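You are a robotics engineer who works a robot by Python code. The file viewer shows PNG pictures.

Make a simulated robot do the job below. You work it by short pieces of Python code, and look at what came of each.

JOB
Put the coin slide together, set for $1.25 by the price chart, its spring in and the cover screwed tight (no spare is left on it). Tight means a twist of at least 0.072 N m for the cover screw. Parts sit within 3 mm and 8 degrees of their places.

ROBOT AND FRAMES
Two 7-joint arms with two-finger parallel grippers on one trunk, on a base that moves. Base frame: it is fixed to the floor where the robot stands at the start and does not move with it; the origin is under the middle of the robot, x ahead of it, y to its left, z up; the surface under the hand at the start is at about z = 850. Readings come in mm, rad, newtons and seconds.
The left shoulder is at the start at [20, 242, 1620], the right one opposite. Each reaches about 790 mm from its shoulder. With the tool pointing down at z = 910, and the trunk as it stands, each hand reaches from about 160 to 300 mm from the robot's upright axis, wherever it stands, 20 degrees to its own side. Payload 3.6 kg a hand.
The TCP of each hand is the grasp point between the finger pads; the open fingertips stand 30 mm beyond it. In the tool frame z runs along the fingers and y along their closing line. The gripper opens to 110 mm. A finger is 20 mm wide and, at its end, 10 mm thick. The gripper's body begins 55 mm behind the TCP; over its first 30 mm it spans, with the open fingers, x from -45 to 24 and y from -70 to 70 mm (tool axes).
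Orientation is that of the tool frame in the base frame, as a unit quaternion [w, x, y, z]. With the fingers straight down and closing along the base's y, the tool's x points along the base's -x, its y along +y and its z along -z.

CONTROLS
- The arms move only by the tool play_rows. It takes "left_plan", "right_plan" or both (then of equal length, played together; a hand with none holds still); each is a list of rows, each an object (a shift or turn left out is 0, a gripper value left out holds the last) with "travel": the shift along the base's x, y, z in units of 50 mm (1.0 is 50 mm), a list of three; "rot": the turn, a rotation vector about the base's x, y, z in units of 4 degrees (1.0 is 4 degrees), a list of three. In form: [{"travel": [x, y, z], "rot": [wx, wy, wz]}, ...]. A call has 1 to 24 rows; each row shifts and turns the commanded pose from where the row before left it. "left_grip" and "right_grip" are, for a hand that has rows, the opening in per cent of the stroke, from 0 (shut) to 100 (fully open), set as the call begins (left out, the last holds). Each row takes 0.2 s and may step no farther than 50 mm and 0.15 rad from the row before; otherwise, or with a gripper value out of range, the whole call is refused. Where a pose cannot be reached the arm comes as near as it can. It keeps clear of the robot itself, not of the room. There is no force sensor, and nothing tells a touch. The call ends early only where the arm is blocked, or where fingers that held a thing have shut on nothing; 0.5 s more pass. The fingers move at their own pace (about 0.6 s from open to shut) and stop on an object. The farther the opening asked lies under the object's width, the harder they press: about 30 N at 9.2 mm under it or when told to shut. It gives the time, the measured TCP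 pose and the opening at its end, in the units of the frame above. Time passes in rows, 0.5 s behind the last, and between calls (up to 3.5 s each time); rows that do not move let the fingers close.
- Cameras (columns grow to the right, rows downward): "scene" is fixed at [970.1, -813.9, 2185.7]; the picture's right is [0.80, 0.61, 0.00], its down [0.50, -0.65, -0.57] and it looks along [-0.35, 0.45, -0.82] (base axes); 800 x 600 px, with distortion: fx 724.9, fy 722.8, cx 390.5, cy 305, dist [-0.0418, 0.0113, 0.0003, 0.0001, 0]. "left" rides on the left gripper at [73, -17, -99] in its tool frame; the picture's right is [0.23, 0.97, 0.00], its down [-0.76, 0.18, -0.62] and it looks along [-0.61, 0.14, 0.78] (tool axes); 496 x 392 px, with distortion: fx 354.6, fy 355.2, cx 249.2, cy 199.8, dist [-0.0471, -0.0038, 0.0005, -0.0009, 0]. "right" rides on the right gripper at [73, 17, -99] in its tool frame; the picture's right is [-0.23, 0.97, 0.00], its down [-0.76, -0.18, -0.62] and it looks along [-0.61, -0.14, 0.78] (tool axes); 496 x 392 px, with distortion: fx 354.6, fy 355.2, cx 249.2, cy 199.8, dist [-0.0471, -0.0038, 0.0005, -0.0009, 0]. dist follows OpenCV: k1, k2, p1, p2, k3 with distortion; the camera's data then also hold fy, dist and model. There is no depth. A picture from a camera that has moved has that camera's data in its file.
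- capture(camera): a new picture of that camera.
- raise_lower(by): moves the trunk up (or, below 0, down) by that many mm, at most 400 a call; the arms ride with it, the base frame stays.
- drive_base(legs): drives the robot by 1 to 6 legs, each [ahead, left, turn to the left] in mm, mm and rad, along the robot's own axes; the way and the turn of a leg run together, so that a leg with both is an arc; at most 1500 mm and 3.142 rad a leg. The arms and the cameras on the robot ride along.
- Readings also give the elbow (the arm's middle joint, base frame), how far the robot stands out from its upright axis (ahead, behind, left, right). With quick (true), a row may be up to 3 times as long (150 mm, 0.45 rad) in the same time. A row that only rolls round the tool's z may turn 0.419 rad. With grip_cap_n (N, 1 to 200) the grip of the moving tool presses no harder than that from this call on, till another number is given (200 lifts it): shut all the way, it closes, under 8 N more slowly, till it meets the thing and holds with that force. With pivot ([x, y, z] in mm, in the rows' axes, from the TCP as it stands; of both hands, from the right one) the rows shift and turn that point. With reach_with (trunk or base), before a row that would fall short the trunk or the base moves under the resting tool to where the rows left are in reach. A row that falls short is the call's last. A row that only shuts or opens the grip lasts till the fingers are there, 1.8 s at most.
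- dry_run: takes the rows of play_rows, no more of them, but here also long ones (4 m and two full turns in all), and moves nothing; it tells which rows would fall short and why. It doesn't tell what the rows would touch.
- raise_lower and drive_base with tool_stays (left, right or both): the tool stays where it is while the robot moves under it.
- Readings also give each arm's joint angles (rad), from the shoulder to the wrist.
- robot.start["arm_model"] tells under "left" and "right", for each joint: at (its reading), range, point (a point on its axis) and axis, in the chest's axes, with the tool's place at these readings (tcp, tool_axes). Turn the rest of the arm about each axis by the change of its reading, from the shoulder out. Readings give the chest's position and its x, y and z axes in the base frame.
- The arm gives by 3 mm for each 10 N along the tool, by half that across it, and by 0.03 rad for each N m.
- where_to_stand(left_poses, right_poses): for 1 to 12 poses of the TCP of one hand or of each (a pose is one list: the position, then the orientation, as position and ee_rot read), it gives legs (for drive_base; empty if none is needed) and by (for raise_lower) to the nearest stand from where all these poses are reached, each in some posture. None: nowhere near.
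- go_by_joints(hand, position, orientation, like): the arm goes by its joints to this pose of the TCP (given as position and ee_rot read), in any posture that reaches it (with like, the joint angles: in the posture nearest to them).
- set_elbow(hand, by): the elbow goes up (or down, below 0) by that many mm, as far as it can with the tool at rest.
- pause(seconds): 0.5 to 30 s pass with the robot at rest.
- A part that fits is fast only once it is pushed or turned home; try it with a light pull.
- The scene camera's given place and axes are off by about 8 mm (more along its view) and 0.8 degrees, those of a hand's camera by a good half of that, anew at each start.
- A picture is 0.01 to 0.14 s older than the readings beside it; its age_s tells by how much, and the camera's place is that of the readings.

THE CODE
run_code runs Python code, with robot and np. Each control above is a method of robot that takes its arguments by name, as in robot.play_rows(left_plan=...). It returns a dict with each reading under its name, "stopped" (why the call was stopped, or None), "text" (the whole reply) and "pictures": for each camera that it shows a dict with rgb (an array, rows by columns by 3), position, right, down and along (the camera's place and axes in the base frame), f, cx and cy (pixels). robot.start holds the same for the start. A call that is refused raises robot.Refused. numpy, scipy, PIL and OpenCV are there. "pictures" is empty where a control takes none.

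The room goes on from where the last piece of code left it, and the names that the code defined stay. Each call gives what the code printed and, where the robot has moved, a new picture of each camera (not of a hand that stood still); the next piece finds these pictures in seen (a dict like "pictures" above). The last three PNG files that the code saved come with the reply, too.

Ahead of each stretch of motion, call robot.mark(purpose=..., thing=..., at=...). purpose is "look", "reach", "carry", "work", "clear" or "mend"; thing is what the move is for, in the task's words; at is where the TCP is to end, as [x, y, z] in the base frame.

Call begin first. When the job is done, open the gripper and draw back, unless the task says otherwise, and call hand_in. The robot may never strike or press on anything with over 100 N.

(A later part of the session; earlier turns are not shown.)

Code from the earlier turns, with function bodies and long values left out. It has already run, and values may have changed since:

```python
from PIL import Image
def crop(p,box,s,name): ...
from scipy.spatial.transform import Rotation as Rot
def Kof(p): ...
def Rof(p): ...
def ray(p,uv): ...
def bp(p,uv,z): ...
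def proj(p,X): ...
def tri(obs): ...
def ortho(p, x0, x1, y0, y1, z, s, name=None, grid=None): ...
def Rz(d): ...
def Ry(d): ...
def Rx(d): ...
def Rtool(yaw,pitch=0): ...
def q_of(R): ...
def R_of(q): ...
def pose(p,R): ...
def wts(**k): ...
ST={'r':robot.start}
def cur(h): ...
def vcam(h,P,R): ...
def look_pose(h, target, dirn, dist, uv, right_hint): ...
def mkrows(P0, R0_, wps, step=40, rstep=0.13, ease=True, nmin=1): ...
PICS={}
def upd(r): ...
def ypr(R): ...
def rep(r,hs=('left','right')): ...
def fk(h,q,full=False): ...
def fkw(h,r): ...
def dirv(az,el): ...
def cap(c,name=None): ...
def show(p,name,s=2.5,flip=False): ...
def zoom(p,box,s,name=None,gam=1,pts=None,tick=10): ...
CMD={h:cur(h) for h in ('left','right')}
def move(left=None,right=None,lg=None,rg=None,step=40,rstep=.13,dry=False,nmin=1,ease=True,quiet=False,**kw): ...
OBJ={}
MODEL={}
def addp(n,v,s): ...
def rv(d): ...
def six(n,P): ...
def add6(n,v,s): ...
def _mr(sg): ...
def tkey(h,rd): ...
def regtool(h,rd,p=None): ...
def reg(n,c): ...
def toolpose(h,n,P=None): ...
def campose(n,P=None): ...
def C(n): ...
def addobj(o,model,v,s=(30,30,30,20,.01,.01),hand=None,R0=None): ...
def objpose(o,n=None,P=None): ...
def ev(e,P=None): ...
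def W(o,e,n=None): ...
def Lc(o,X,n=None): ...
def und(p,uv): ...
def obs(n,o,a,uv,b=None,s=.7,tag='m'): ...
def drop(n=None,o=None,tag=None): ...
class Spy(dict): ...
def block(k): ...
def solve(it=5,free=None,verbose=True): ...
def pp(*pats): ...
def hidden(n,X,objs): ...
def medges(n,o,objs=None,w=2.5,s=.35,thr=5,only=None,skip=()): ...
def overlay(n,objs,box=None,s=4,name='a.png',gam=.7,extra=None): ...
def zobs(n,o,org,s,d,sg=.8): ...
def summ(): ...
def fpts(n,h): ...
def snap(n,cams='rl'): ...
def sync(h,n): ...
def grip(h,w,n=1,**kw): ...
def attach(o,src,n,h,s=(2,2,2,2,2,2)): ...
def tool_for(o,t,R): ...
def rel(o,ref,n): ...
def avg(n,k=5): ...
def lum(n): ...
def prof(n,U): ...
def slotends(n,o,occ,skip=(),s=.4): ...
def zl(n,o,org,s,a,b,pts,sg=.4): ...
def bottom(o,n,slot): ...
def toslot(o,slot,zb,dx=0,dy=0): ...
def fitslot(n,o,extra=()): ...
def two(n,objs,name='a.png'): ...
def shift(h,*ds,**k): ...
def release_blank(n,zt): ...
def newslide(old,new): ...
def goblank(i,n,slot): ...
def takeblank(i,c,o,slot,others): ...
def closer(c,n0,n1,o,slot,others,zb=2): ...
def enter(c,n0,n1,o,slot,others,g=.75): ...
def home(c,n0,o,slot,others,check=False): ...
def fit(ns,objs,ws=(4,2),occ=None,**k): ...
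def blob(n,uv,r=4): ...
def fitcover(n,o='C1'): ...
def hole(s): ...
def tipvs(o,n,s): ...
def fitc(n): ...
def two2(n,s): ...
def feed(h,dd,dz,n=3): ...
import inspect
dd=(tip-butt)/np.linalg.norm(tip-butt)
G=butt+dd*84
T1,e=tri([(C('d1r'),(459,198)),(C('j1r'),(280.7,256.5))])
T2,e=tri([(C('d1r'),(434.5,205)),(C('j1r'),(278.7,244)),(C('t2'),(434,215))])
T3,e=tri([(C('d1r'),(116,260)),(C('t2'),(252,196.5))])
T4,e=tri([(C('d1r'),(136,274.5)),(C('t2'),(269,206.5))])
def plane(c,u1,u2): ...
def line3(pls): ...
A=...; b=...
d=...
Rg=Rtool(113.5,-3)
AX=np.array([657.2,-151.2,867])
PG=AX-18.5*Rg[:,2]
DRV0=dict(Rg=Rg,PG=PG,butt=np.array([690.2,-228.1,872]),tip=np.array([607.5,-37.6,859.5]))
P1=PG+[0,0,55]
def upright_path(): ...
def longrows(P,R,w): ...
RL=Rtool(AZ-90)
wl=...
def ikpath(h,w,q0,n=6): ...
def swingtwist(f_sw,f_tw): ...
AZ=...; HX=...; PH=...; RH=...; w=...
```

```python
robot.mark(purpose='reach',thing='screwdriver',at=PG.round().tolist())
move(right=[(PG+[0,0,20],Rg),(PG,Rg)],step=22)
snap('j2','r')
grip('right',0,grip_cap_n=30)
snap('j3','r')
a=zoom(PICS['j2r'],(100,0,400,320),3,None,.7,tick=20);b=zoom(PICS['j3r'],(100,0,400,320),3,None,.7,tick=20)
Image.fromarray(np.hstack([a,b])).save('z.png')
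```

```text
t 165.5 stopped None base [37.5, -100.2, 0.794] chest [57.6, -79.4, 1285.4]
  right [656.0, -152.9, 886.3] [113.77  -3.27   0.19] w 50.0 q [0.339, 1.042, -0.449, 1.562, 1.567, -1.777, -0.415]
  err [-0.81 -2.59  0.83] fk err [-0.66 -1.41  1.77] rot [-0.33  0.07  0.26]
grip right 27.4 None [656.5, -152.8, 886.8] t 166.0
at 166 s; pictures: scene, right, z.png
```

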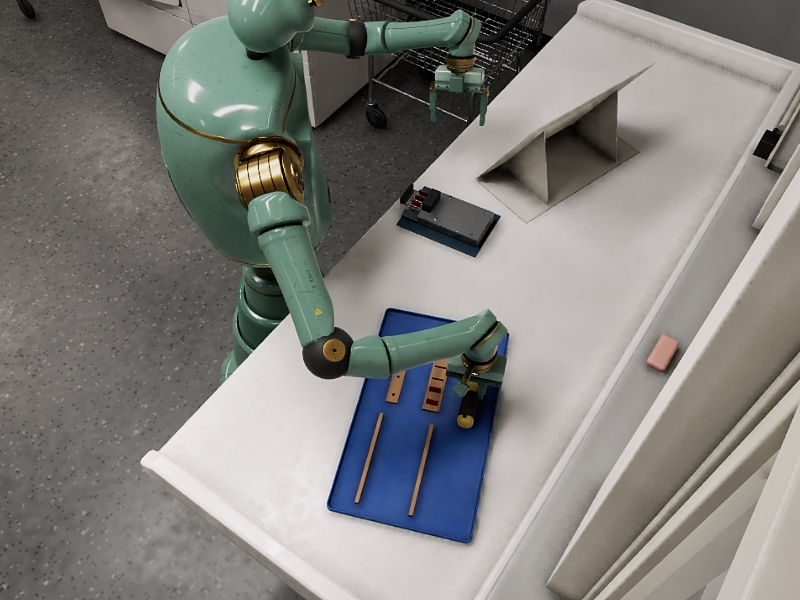

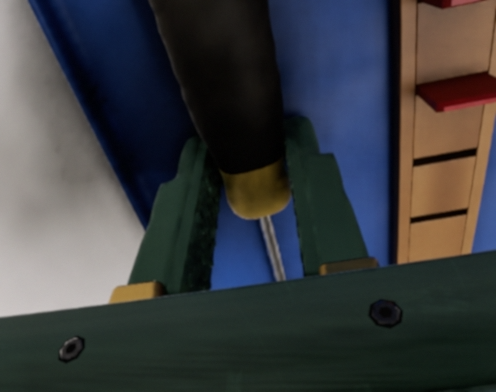

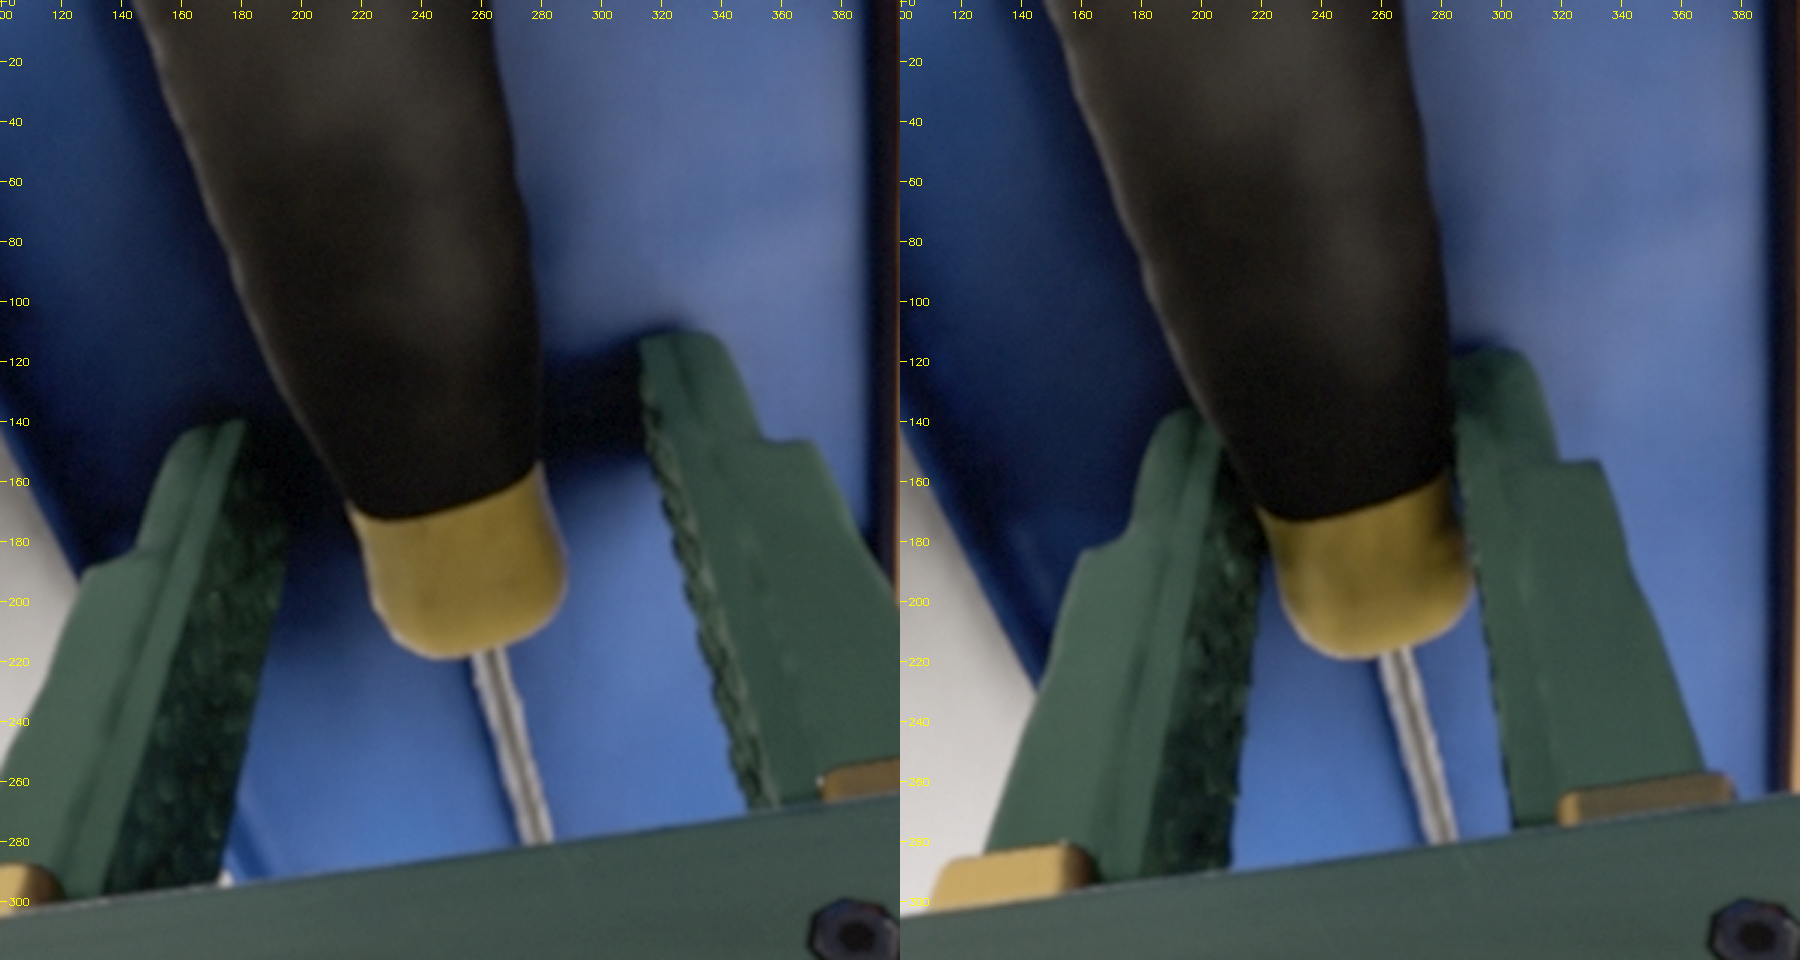

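```python
fit(['j2r','j3r'],['K']);tg,Rgm=toolpose('right','j3r');DRV0['tool']=(tg,Rgm);print(tg,ypr(Rgm))
print('driver in tool',Rgm.T@(DRV0['butt']-tg),Rgm.T@(DRV0['tip']-tg))
AZ=125.;RH=Rtool(AZ+180,-90);a_=np.array([np.cos(np.radians(AZ)),np.sin(np.radians(AZ)),0])
HX=np.array([327,175.7,1024.])-67*a_;PH=HX-19.5*RH[:,2];RL=Rtool(AZ-90)
wr=upright_path()
wl=[((250,345,1100),Rtool(-50,12)),((315,215,1150),Rtool(0)),((HX[0],HX[1],1153),RL)]
move(left=wl,right=wr,dry=True,rstep=.145)
robot.mark(purpose='carry',thing='screwdriver',at=PH.round().tolist())
move(left=wl,right=wr,lg=56,rstep=.145)
snap('j4','rls')
a=zoom(PICS['j4r'],(0,0,496,330),2,None,.7,tick=20);b=zoom(PICS['j4l'],(0,0,496,330),2,None,.7,tick=20)
Image.fromarray(np.hstack([a,b])).save('z.png')
```

```text
[ 656.45 -152.09  886.06] [113.77  -3.16   0.23]
driver in tool [82.26 -0.33 18.62] [-125.78   -1.43   19.66]
26 rows: every row is in reach
t 172.0 stopped None base [37.5, -100.2, 0.794] chest [57.7, -79.6, 1285.4]
  left [367.4, 121.9, 1152.3] [35.02 -0.15  0.29] w 56.0 q [1.81, -0.024, -1.566, 1.525, 2.363, -1.932, 1.991]
  right [375.9, 102.6, 1025.0] [ 62.31 -89.92 117.69] w 27.4 q [0.187, 0.723, -0.536, 1.895, 2.468, -0.895, 1.82]
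  err [ 1.97  1.08 -0.7 ] fk err [ 2.47  1.12 -0.32] rot [0.15 0.29 0.02]
  err [-0.71 -2.24  1.  ] fk err [ 0.31 -0.76  1.22] rot [ 0.07 -0.04 -0.38]
at 172 s; pictures: scene, right, left, z.png
```

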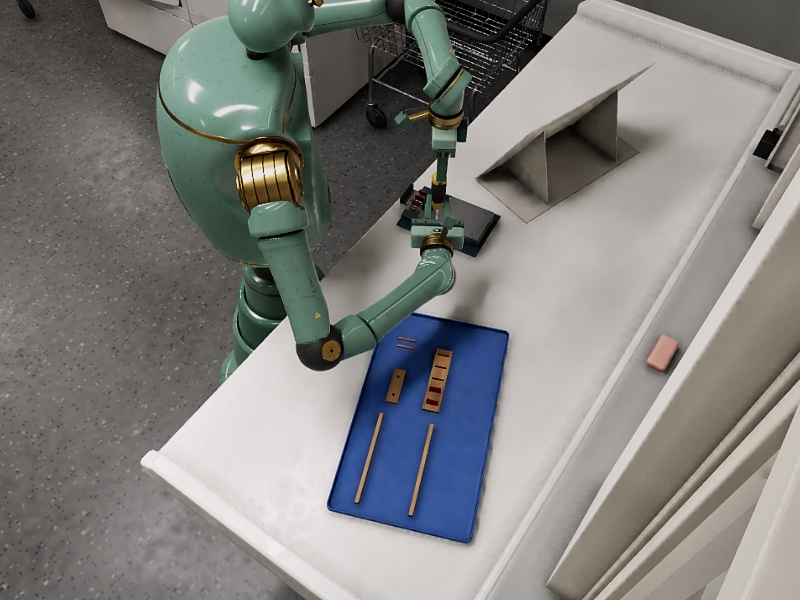

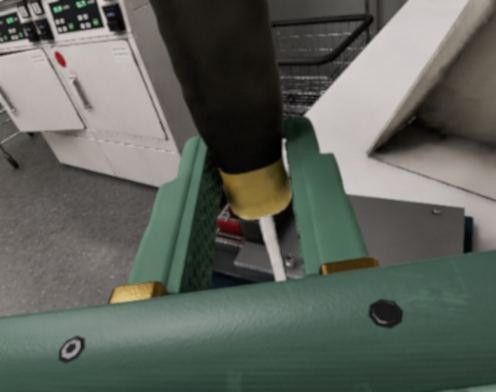

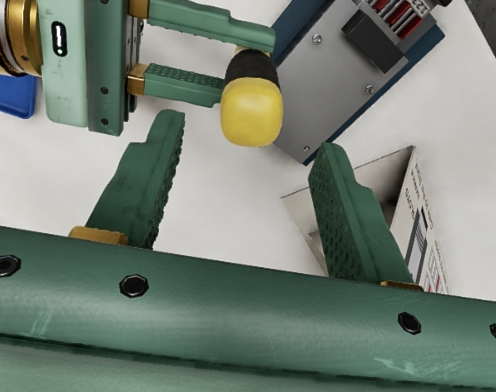

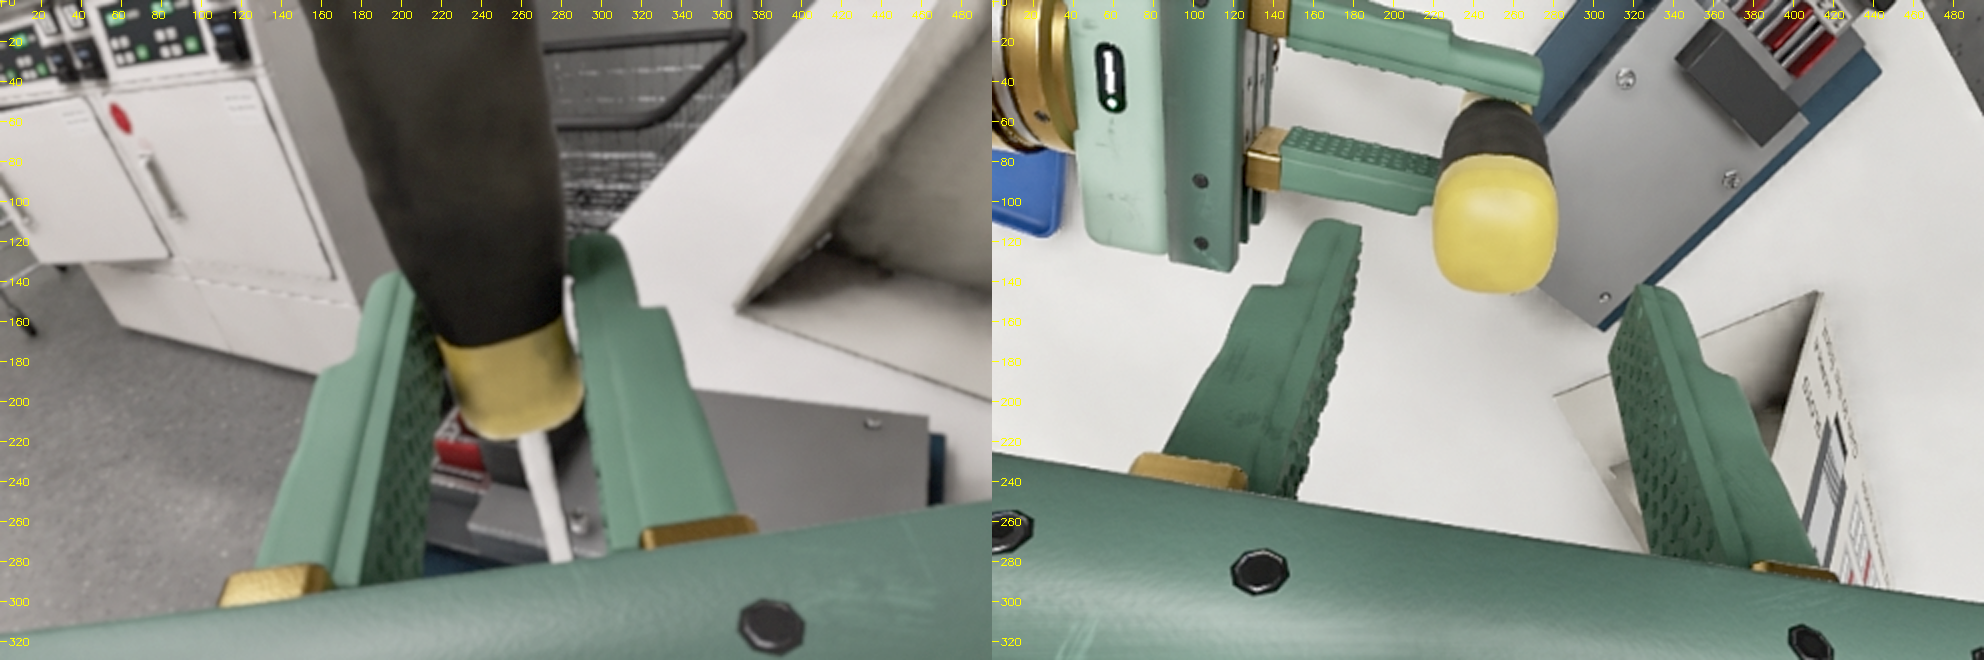

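```python
avg('j4r',5);avg('j4l',5)
print(toolpose('left','j4l')[0],toolpose('right','j4r')[0])
def drv_pts(butt,tip,ux,ss=((0,0),(15,16.5),(21,16),(55,15.5),(82,12.2),(95,13.3),(106,2.5),(195,2.5),(208,0))):
    d=(tip-butt)/np.linalg.norm(tip-butt);u=ux-d*(ux@d);u/=np.linalg.norm(u);v=np.cross(d,u);out=[]
    for s,r in ss:
        for t in np.linspace(0,2*np.pi,24 if r>5 else 4,endpoint=False):
            k=(abs(np.cos(t))**3+abs(np.sin(t))**3)**(-1/3);out.append(butt+d*s+r*k*(np.cos(t)*u+np.sin(t)*v))
    return np.array(out)
t,R=toolpose('right','j4r')
bt=t+R@[82.3,0,18.6];tp=t+R@[-125.8,0,19.7]
X=drv_pts(bt,tp,R[:,1])
overlay('j4l',['H','C4'],(200,0,460,180),6,'z.png',.7,extra=X)
overlay('j4r',['H','C4'],(140,0,490,300),4,'z2.png',.7,extra=X)
```

```text
[ 368.29  121.4  1153.35] [ 376.36  104.11 1024.62]
at 172 s; pictures: z.png, z2.png
```

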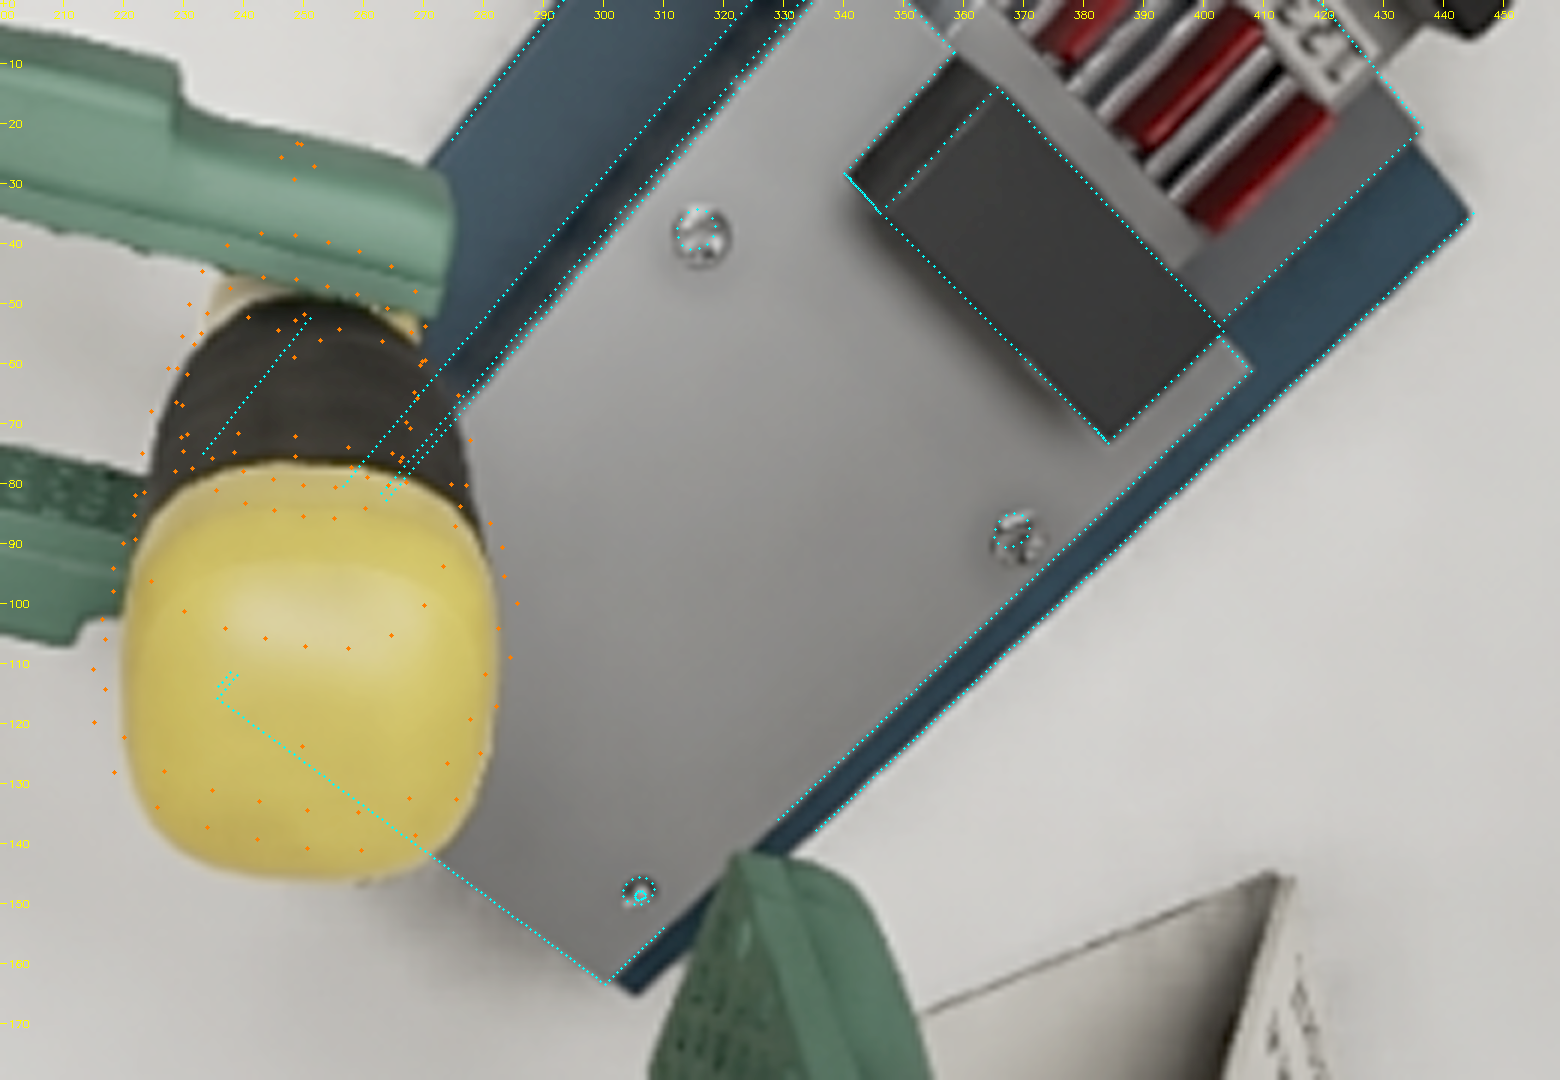

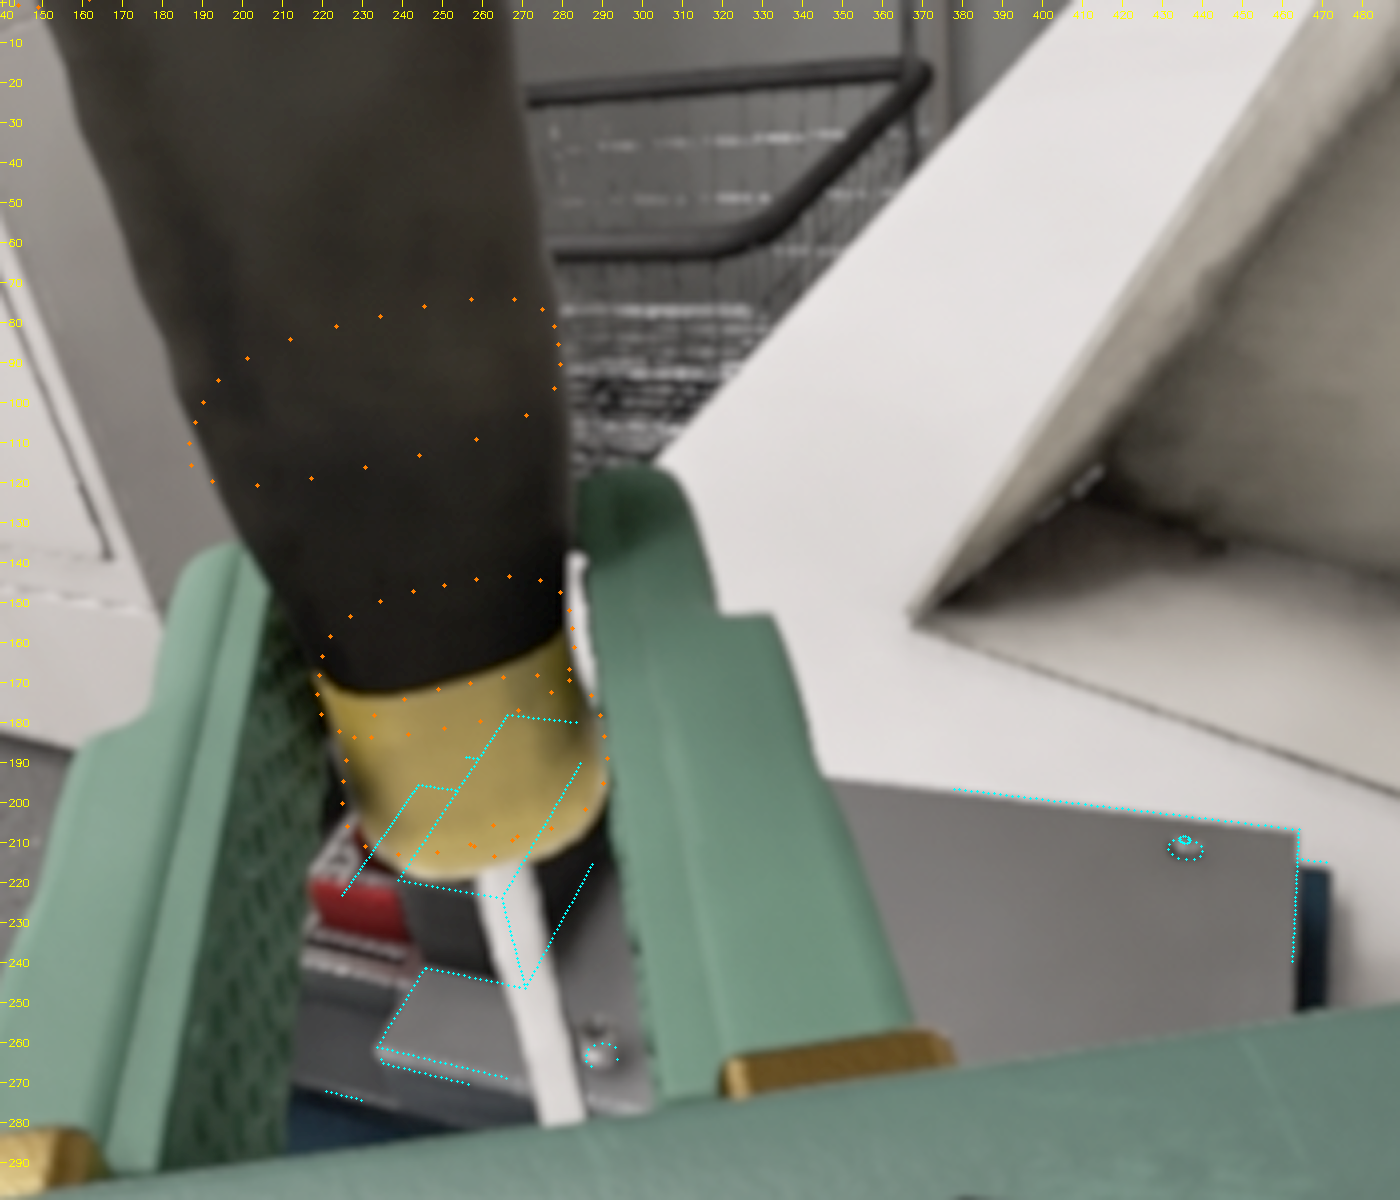

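```python
c=C('j4r');t,R=toolpose('right','j4r')
def onplane(c,uv,p0,n):
    d=ray(c,uv);return c['position']+d*((p0-c['position'])@n)/(d@n)
from scipy.ndimage import map_coordinates
def rowedges(im,y,x0,x1):
    g=im[y-1:y+2,x0:x1].astype(float).mean((0,2));d=np.gradient(g)
    def pk(d):
        i=np.argmax(d);i=min(max(i,1),len(d)-2);return x0+i+.5*(d[i-1]-d[i+1])/(d[i-1]-2*d[i]+d[i+1])
    return pk(d),pk(-d)
for n in ('j3r','j4r'):
  im=PICS[n]['rgb'];c=C(n);t,R=toolpose('right',n)
  for y in (222,235,250,265,275):
    xc=int(266+(y-217)*13.7/62);e=rowedges(im,y,xc-10,xc+11);print(n,y,np.round(e,1),R.T@(onplane(c,(np.mean(e),y),t+19.3*R[:,2],R[:,2])-t))
for y,xl,xr in ((5,153,267),(30,160,270),(60,171,275),(100,185,280),(125,195,281)):
    l=rowedges(im,y,xl-8,xl+8)[1];r_=rowedges(im,y,xr-8,xr+8)[0]
    print(y,l,r_,R.T@(onplane(c,(l,y),t+19*R[:,2],R[:,2])-t),R.T@(onplane(c,(r_,y),t+19*R[:,2],R[:,2])-t))
print(R[:,0],bt,tp, toolpose('left','j4l')[1][:,2])
```

```text
j3r 222 [260.  271.3] [-30.88  -0.26  19.3 ]
j3r 235 [263.1 274.8] [-38.87  -0.32  19.3 ]
j3r 250 [275.1 278.5] [-49.18   1.45  19.3 ]
j3r 265 [271.8 282.4] [-59.55  -0.19  19.3 ]
j3r 275 [273.9 285. ] [-67.18  -0.33  19.3 ]
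j4r 222 [259.  273.7] [-30.94   0.04  19.3 ]
j4r 235 [262.2 275.9] [-38.88  -0.27  19.3 ]
j4r 250 [267. 279.] [-48.8   -0.26  19.3 ]
j4r 265 [271.3 282.5] [-59.53  -0.29  19.3 ]
j4r 275 [273.8 284.6] [-67.16  -0.42  19.3 ]
5 150.82 267.64864864864865 [ 58.91 -16.31  19.  ] [51.45 16.35 19.  ]
30 158.72608695652173 270.5923076923077 [ 51.98 -16.56  19.  ] [44.62 15.92 19.  ]
code87:8: RuntimeWarning: divide by zero encountered in scalar divide
  i=np.argmax(d);i=min(max(i,1),len(d)-2);return x0+i+.5*(d[i-1]-d[i+1])/(d[i-1]-2*d[i]+d[i+1])
60 170.58333333333334 274.86486486486484 [ 42.81 -16.17  19.  ] [35.67 15.59 19.  ]
100 184.33625730994152 280.81666666666666 [ 29.3  -16.26  19.  ] [22.29 15.21 19.  ]
125 194.9 280.91379310344826 [ 19.72 -15.67  19.  ] [13.21 13.72 19.  ]
[-0. -0.  1.] [ 365.72  119.3  1106.93] [365.27 120.52 898.84] [-0.  0. -1.]
at 172 s; pictures: none, as the robot has not moved
```

```python
robot.mark(purpose='reach',thing='screwdriver',at=[365,119,1077])
move(left=[((364.3,119.0,1125),RL),((364.3,119.0,1076),RL)],step=28)
snap('j5','rl')
tl,Rl=toolpose('left','j5l');t,R=toolpose('right','j5r')
bt=t+R@[82.3,-.25,18.9];tp=t+R@[-125.8,-.35,19.7]
print('driver in left',Rl.T@(bt-tl),Rl.T@(tp-tl))
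X=drv_pts(bt,tp,R[:,1])
F=np.array([tl+Rl@[x,y,z] for x in(-10,10) for y in (-28,28,-38,38) for z in (30,15,0)])
a=zoom(PICS['j5r'],(100,0,400,300),3,None,.7,pts=proj(C('j5r'),F),tick=20);b=zoom(PICS['j5l'],(100,0,400,300),3,None,.7,pts=proj(C('j5l'),X),tick=20)
Image.fromarray(np.hstack([a,b])).save('z.png')
```

```text
t 173.3 stopped None base [37.5, -100.2, 0.794] chest [56.7, -80.1, 1285.5]
  left [363.5, 118.5, 1074.2] [34.8  -0.23  0.43] w 56.0 q [1.635, -0.026, -1.621, 1.552, 2.149, -1.847, 1.974]
  err [-0.8 -0.5 -1.8] fk err [ 1.02 -1.36 -0.87] rot [ 0.22  0.43 -0.2 ]
driver in left [ -0.8    0.56 -32.03] [ -2.01   0.22 176.06]
at 173 s; pictures: scene, right, left, z.png
```

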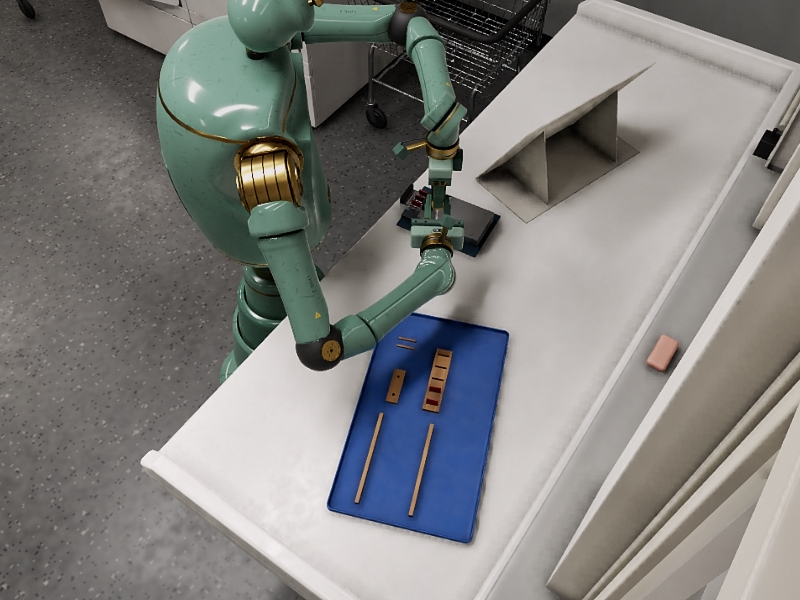

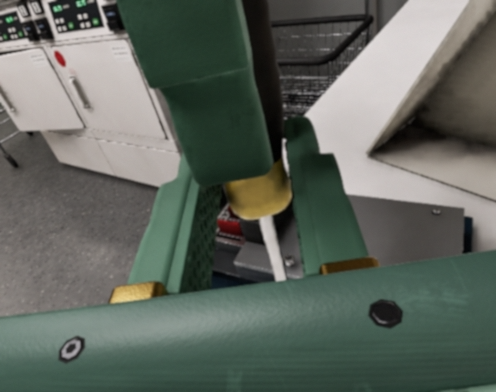

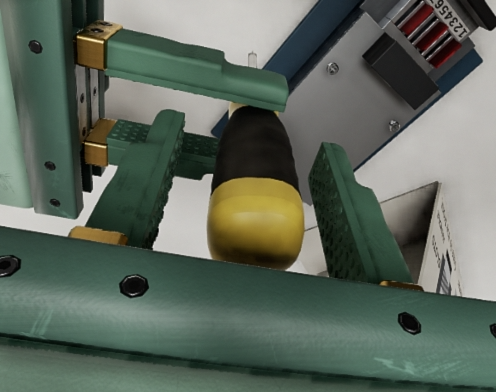

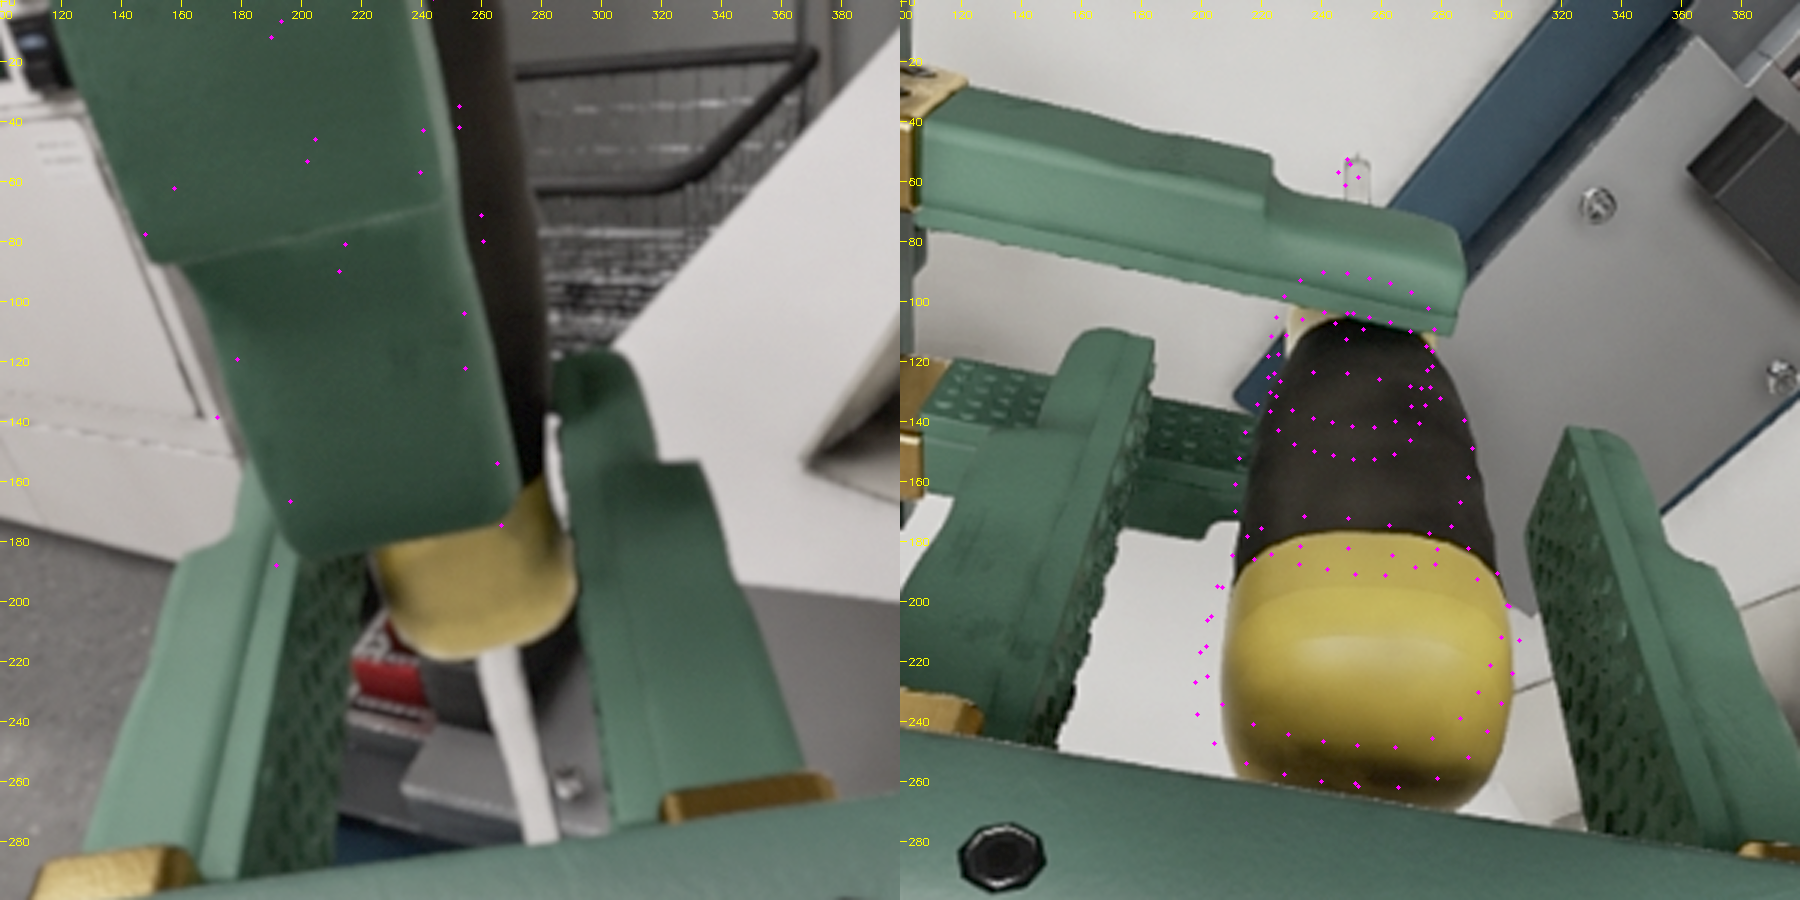

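```python
HO=dict(left=CMD['left'],right=CMD['right'],tl=toolpose('left','j5l'),tr=toolpose('right','j5r'))
grip('left',0,grip_cap_n=25)
snap('j6','rl')
r=ST['r'];print(r['left_gripper_width'],r['right_gripper_width'])
a=zoom(PICS['j6r'],(100,0,400,300),3,None,.7,tick=20);b=zoom(PICS['j6l'],(100,0,400,300),3,None,.7,tick=20)
Image.fromarray(np.hstack([a,b])).save('z.png')
ao=np.array([np.cos(np.radians(116)),np.sin(np.radians(116)),0]);RO=Rtool(296,-78);PO=np.array([327,175.7,932])-26*ao
vc=vcam('right',PO,RO);print(PO,proj(vc,[[327,175.7,893],[314.5,254.6,893],[327,175.7,960],[314.5,254.6,930]]))
move(left=[((340,157,1080),Rtool(55)),((327,175.7,1080),Rtool(86))],right=[((372,108,1005),Rtool(304,-88)),((355,125,950),Rtool(299,-81)),(PO,RO)],dry=True)
```

```text
grip left 29.3 None [363.7, 118.6, 1074.4] t 174.8
29.3 27.4
[338.4  152.33 932.  ] [[261.22 204.34]
 [289.9  100.07]
 [221.85  83.65]
 [280.21  43.02]]
8 rows: every row is in reach
at 175 s; pictures: scene, right, left, z.png
```

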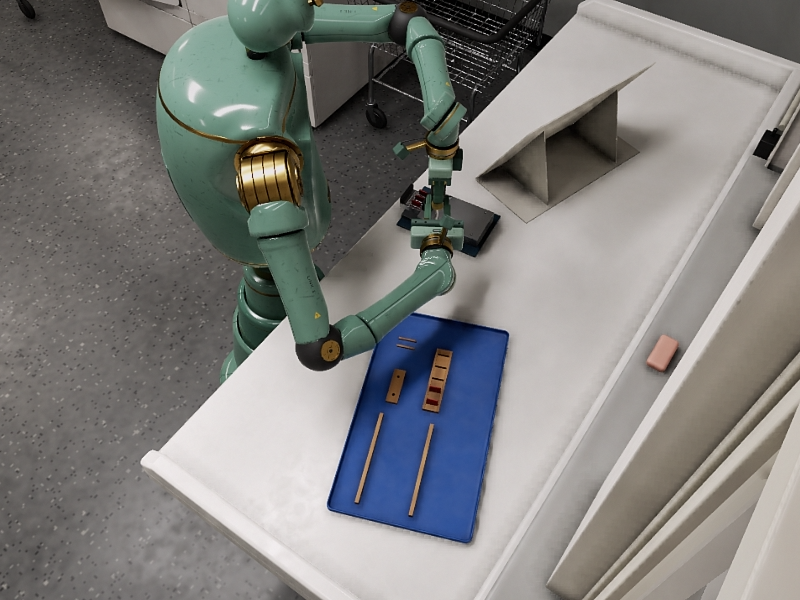

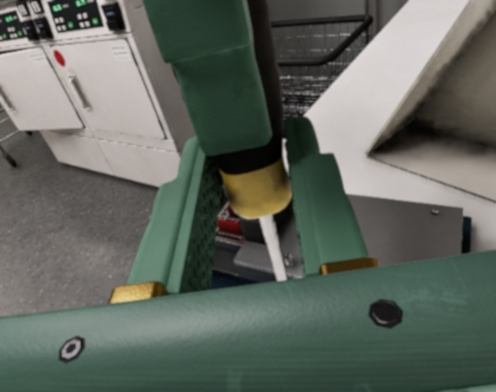

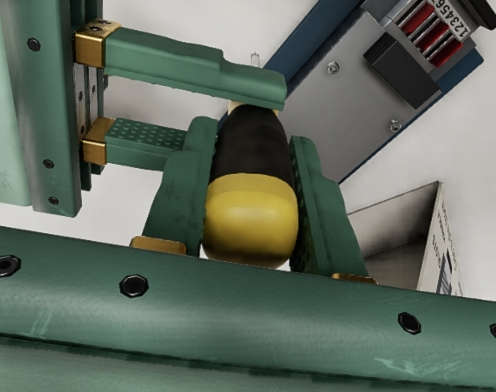

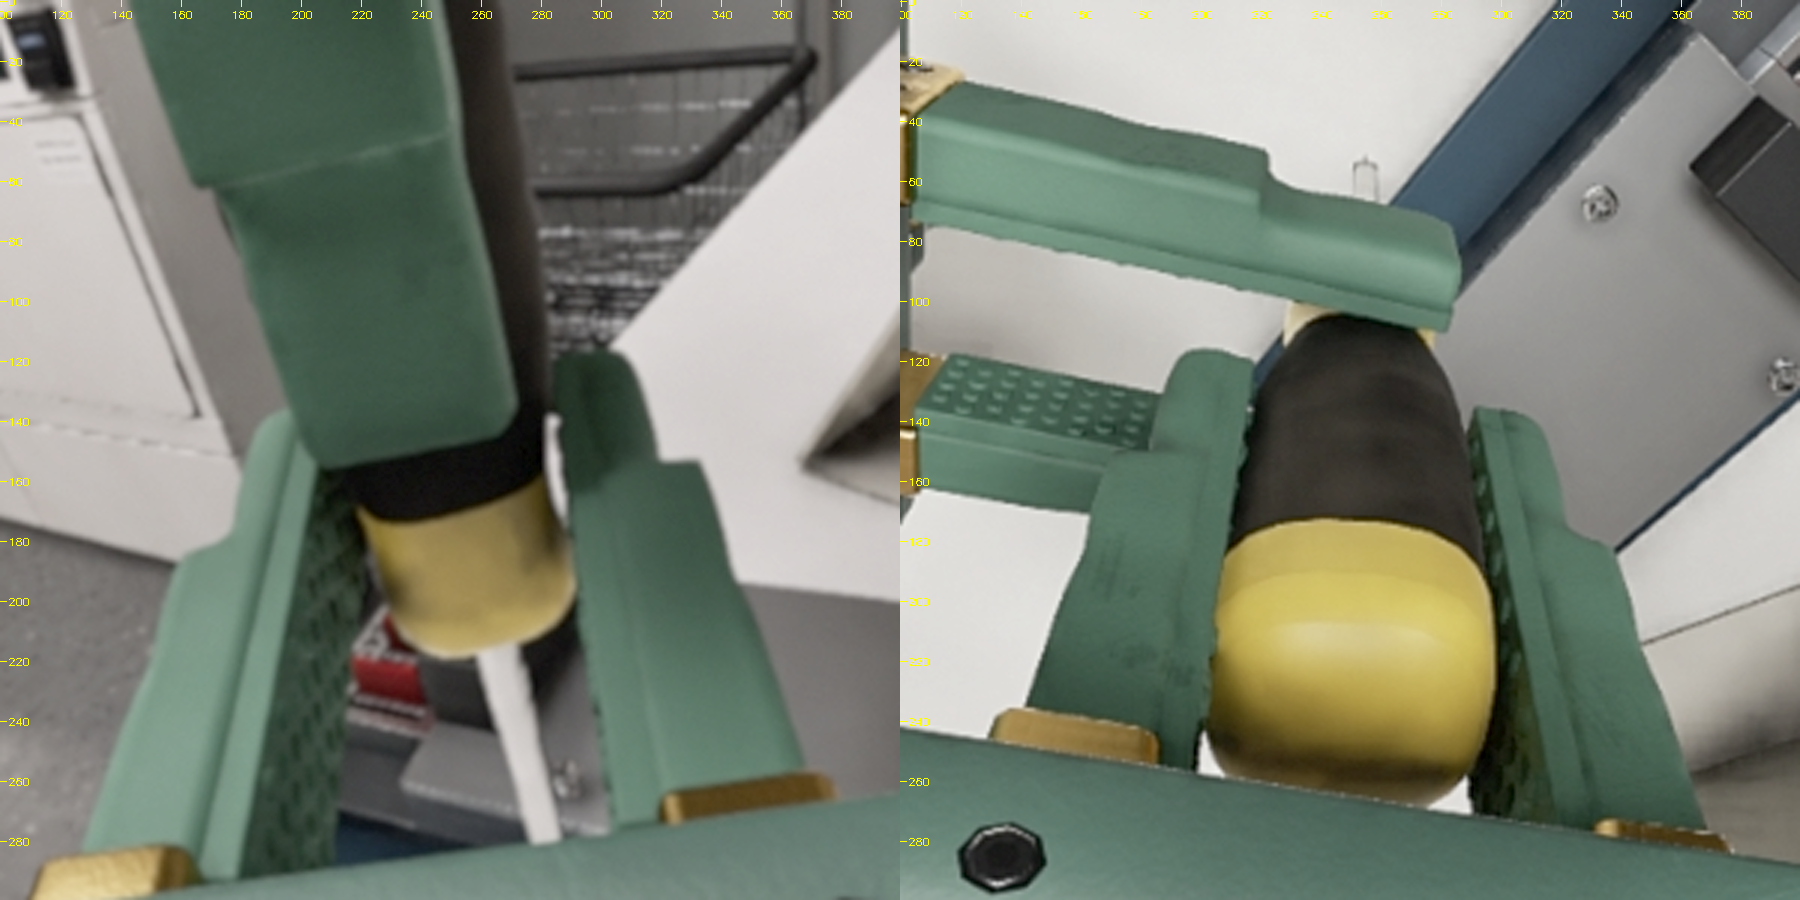

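```python
robot.mark(purpose='carry',thing='screwdriver',at=[327,176,1082])
grip('right',90)
move(left=[((345,150,1084),Rtool(55)),((327,175.7,1082),Rtool(86))],right=[((374,106,1005),Rtool(304,-88)),((355,125,950),Rtool(299,-81)),(PO,RO)],step=30)
snap('j7','rl');avg('j7r',6);avg('j7l',6)
a=zoom(PICS['j7r'],(200,70,340,250),6,None,.8,tick=10);b=zoom(PICS['j7l'],(190,10,330,190),6,None,.8,tick=10)
Image.fromarray(np.hstack([a,b])).save('z.png')
```

```text
grip right 89.7 None [376.1, 104.9, 1025.4] t 175.5
t 177.7 stopped None base [37.5, -100.2, 0.794] chest [57.3, -80.0, 1285.9]
  left [330.1, 175.8, 1080.8] [85.79 -0.17  0.16] w 29.3 q [1.778, 0.168, -1.758, 1.71, 2.185, -1.665, 2.724]
  right [339.0, 151.4, 935.2] [-62.84 -78.1    1.31] w 89.7 q [0.225, 0.592, -0.761, 1.803, 1.937, -0.557, 1.944]
  err [ 3.1  0.1 -1.2] fk err [ 2.7  -0.66  0.2 ] rot [-0.16  0.17 -0.21]
  err [ 0.6  -0.93  3.2 ] fk err [-0.89 -1.06  2.88] rot [ 0.21 -0.2  -0.12]
at 178 s; pictures: scene, right, left, z.png
```

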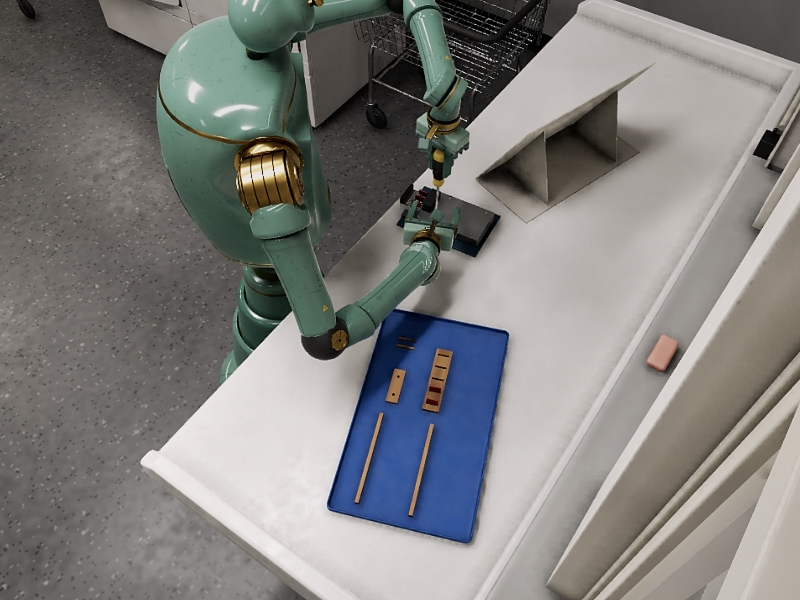

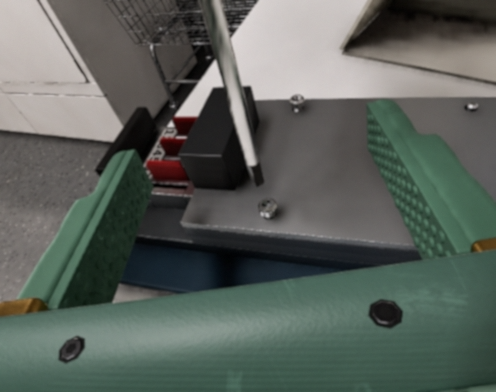

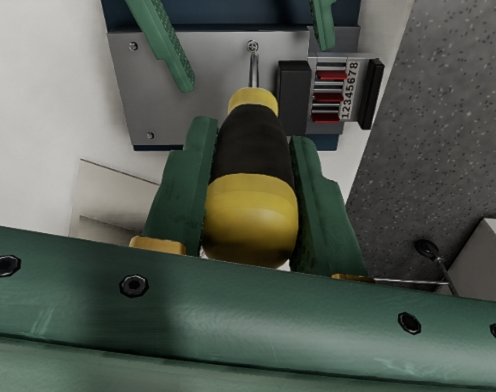

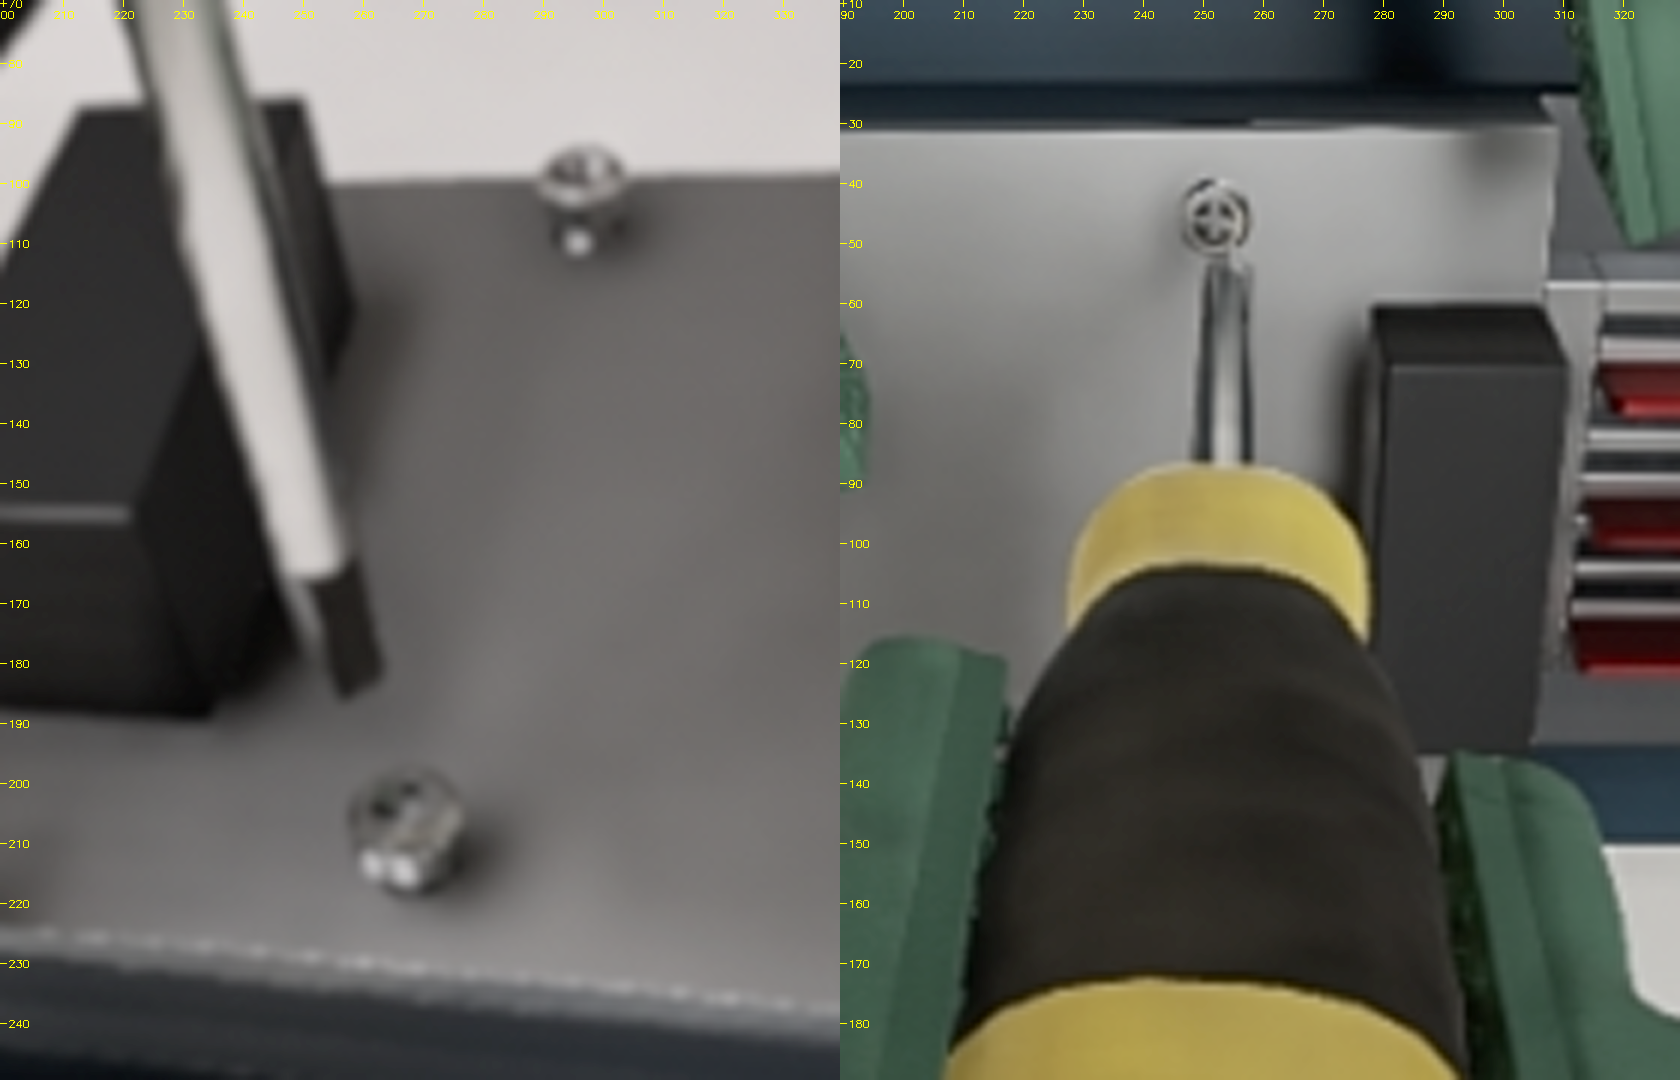

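```python
oc=['S3','H','B7','B4','B0','C4']
a=zoom(PICS['j7r'],(238,150,288,225),16,None,.7,tick=5);b=zoom(PICS['j7l'],(238,32,268,72),30,None,.8,tick=5)
Image.fromarray(np.hstack([a,b])).save('z.png')
overlay('j7r',['H','C4'],(120,70,496,280),4,'z2.png',.7)
overlay('j7l',['H','C4'],(90,0,400,170),5,'z3.png',.7)
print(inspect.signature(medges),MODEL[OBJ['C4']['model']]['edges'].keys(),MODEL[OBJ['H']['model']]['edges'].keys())
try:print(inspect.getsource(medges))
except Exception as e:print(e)
```

```text
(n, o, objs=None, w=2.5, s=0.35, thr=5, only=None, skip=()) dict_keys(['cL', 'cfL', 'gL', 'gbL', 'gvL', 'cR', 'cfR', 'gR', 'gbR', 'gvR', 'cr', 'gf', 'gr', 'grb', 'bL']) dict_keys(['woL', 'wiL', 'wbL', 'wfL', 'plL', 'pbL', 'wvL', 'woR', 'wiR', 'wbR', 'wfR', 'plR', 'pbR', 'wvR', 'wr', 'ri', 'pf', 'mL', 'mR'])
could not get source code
at 178 s; pictures: z.png, z2.png, z3.png
```

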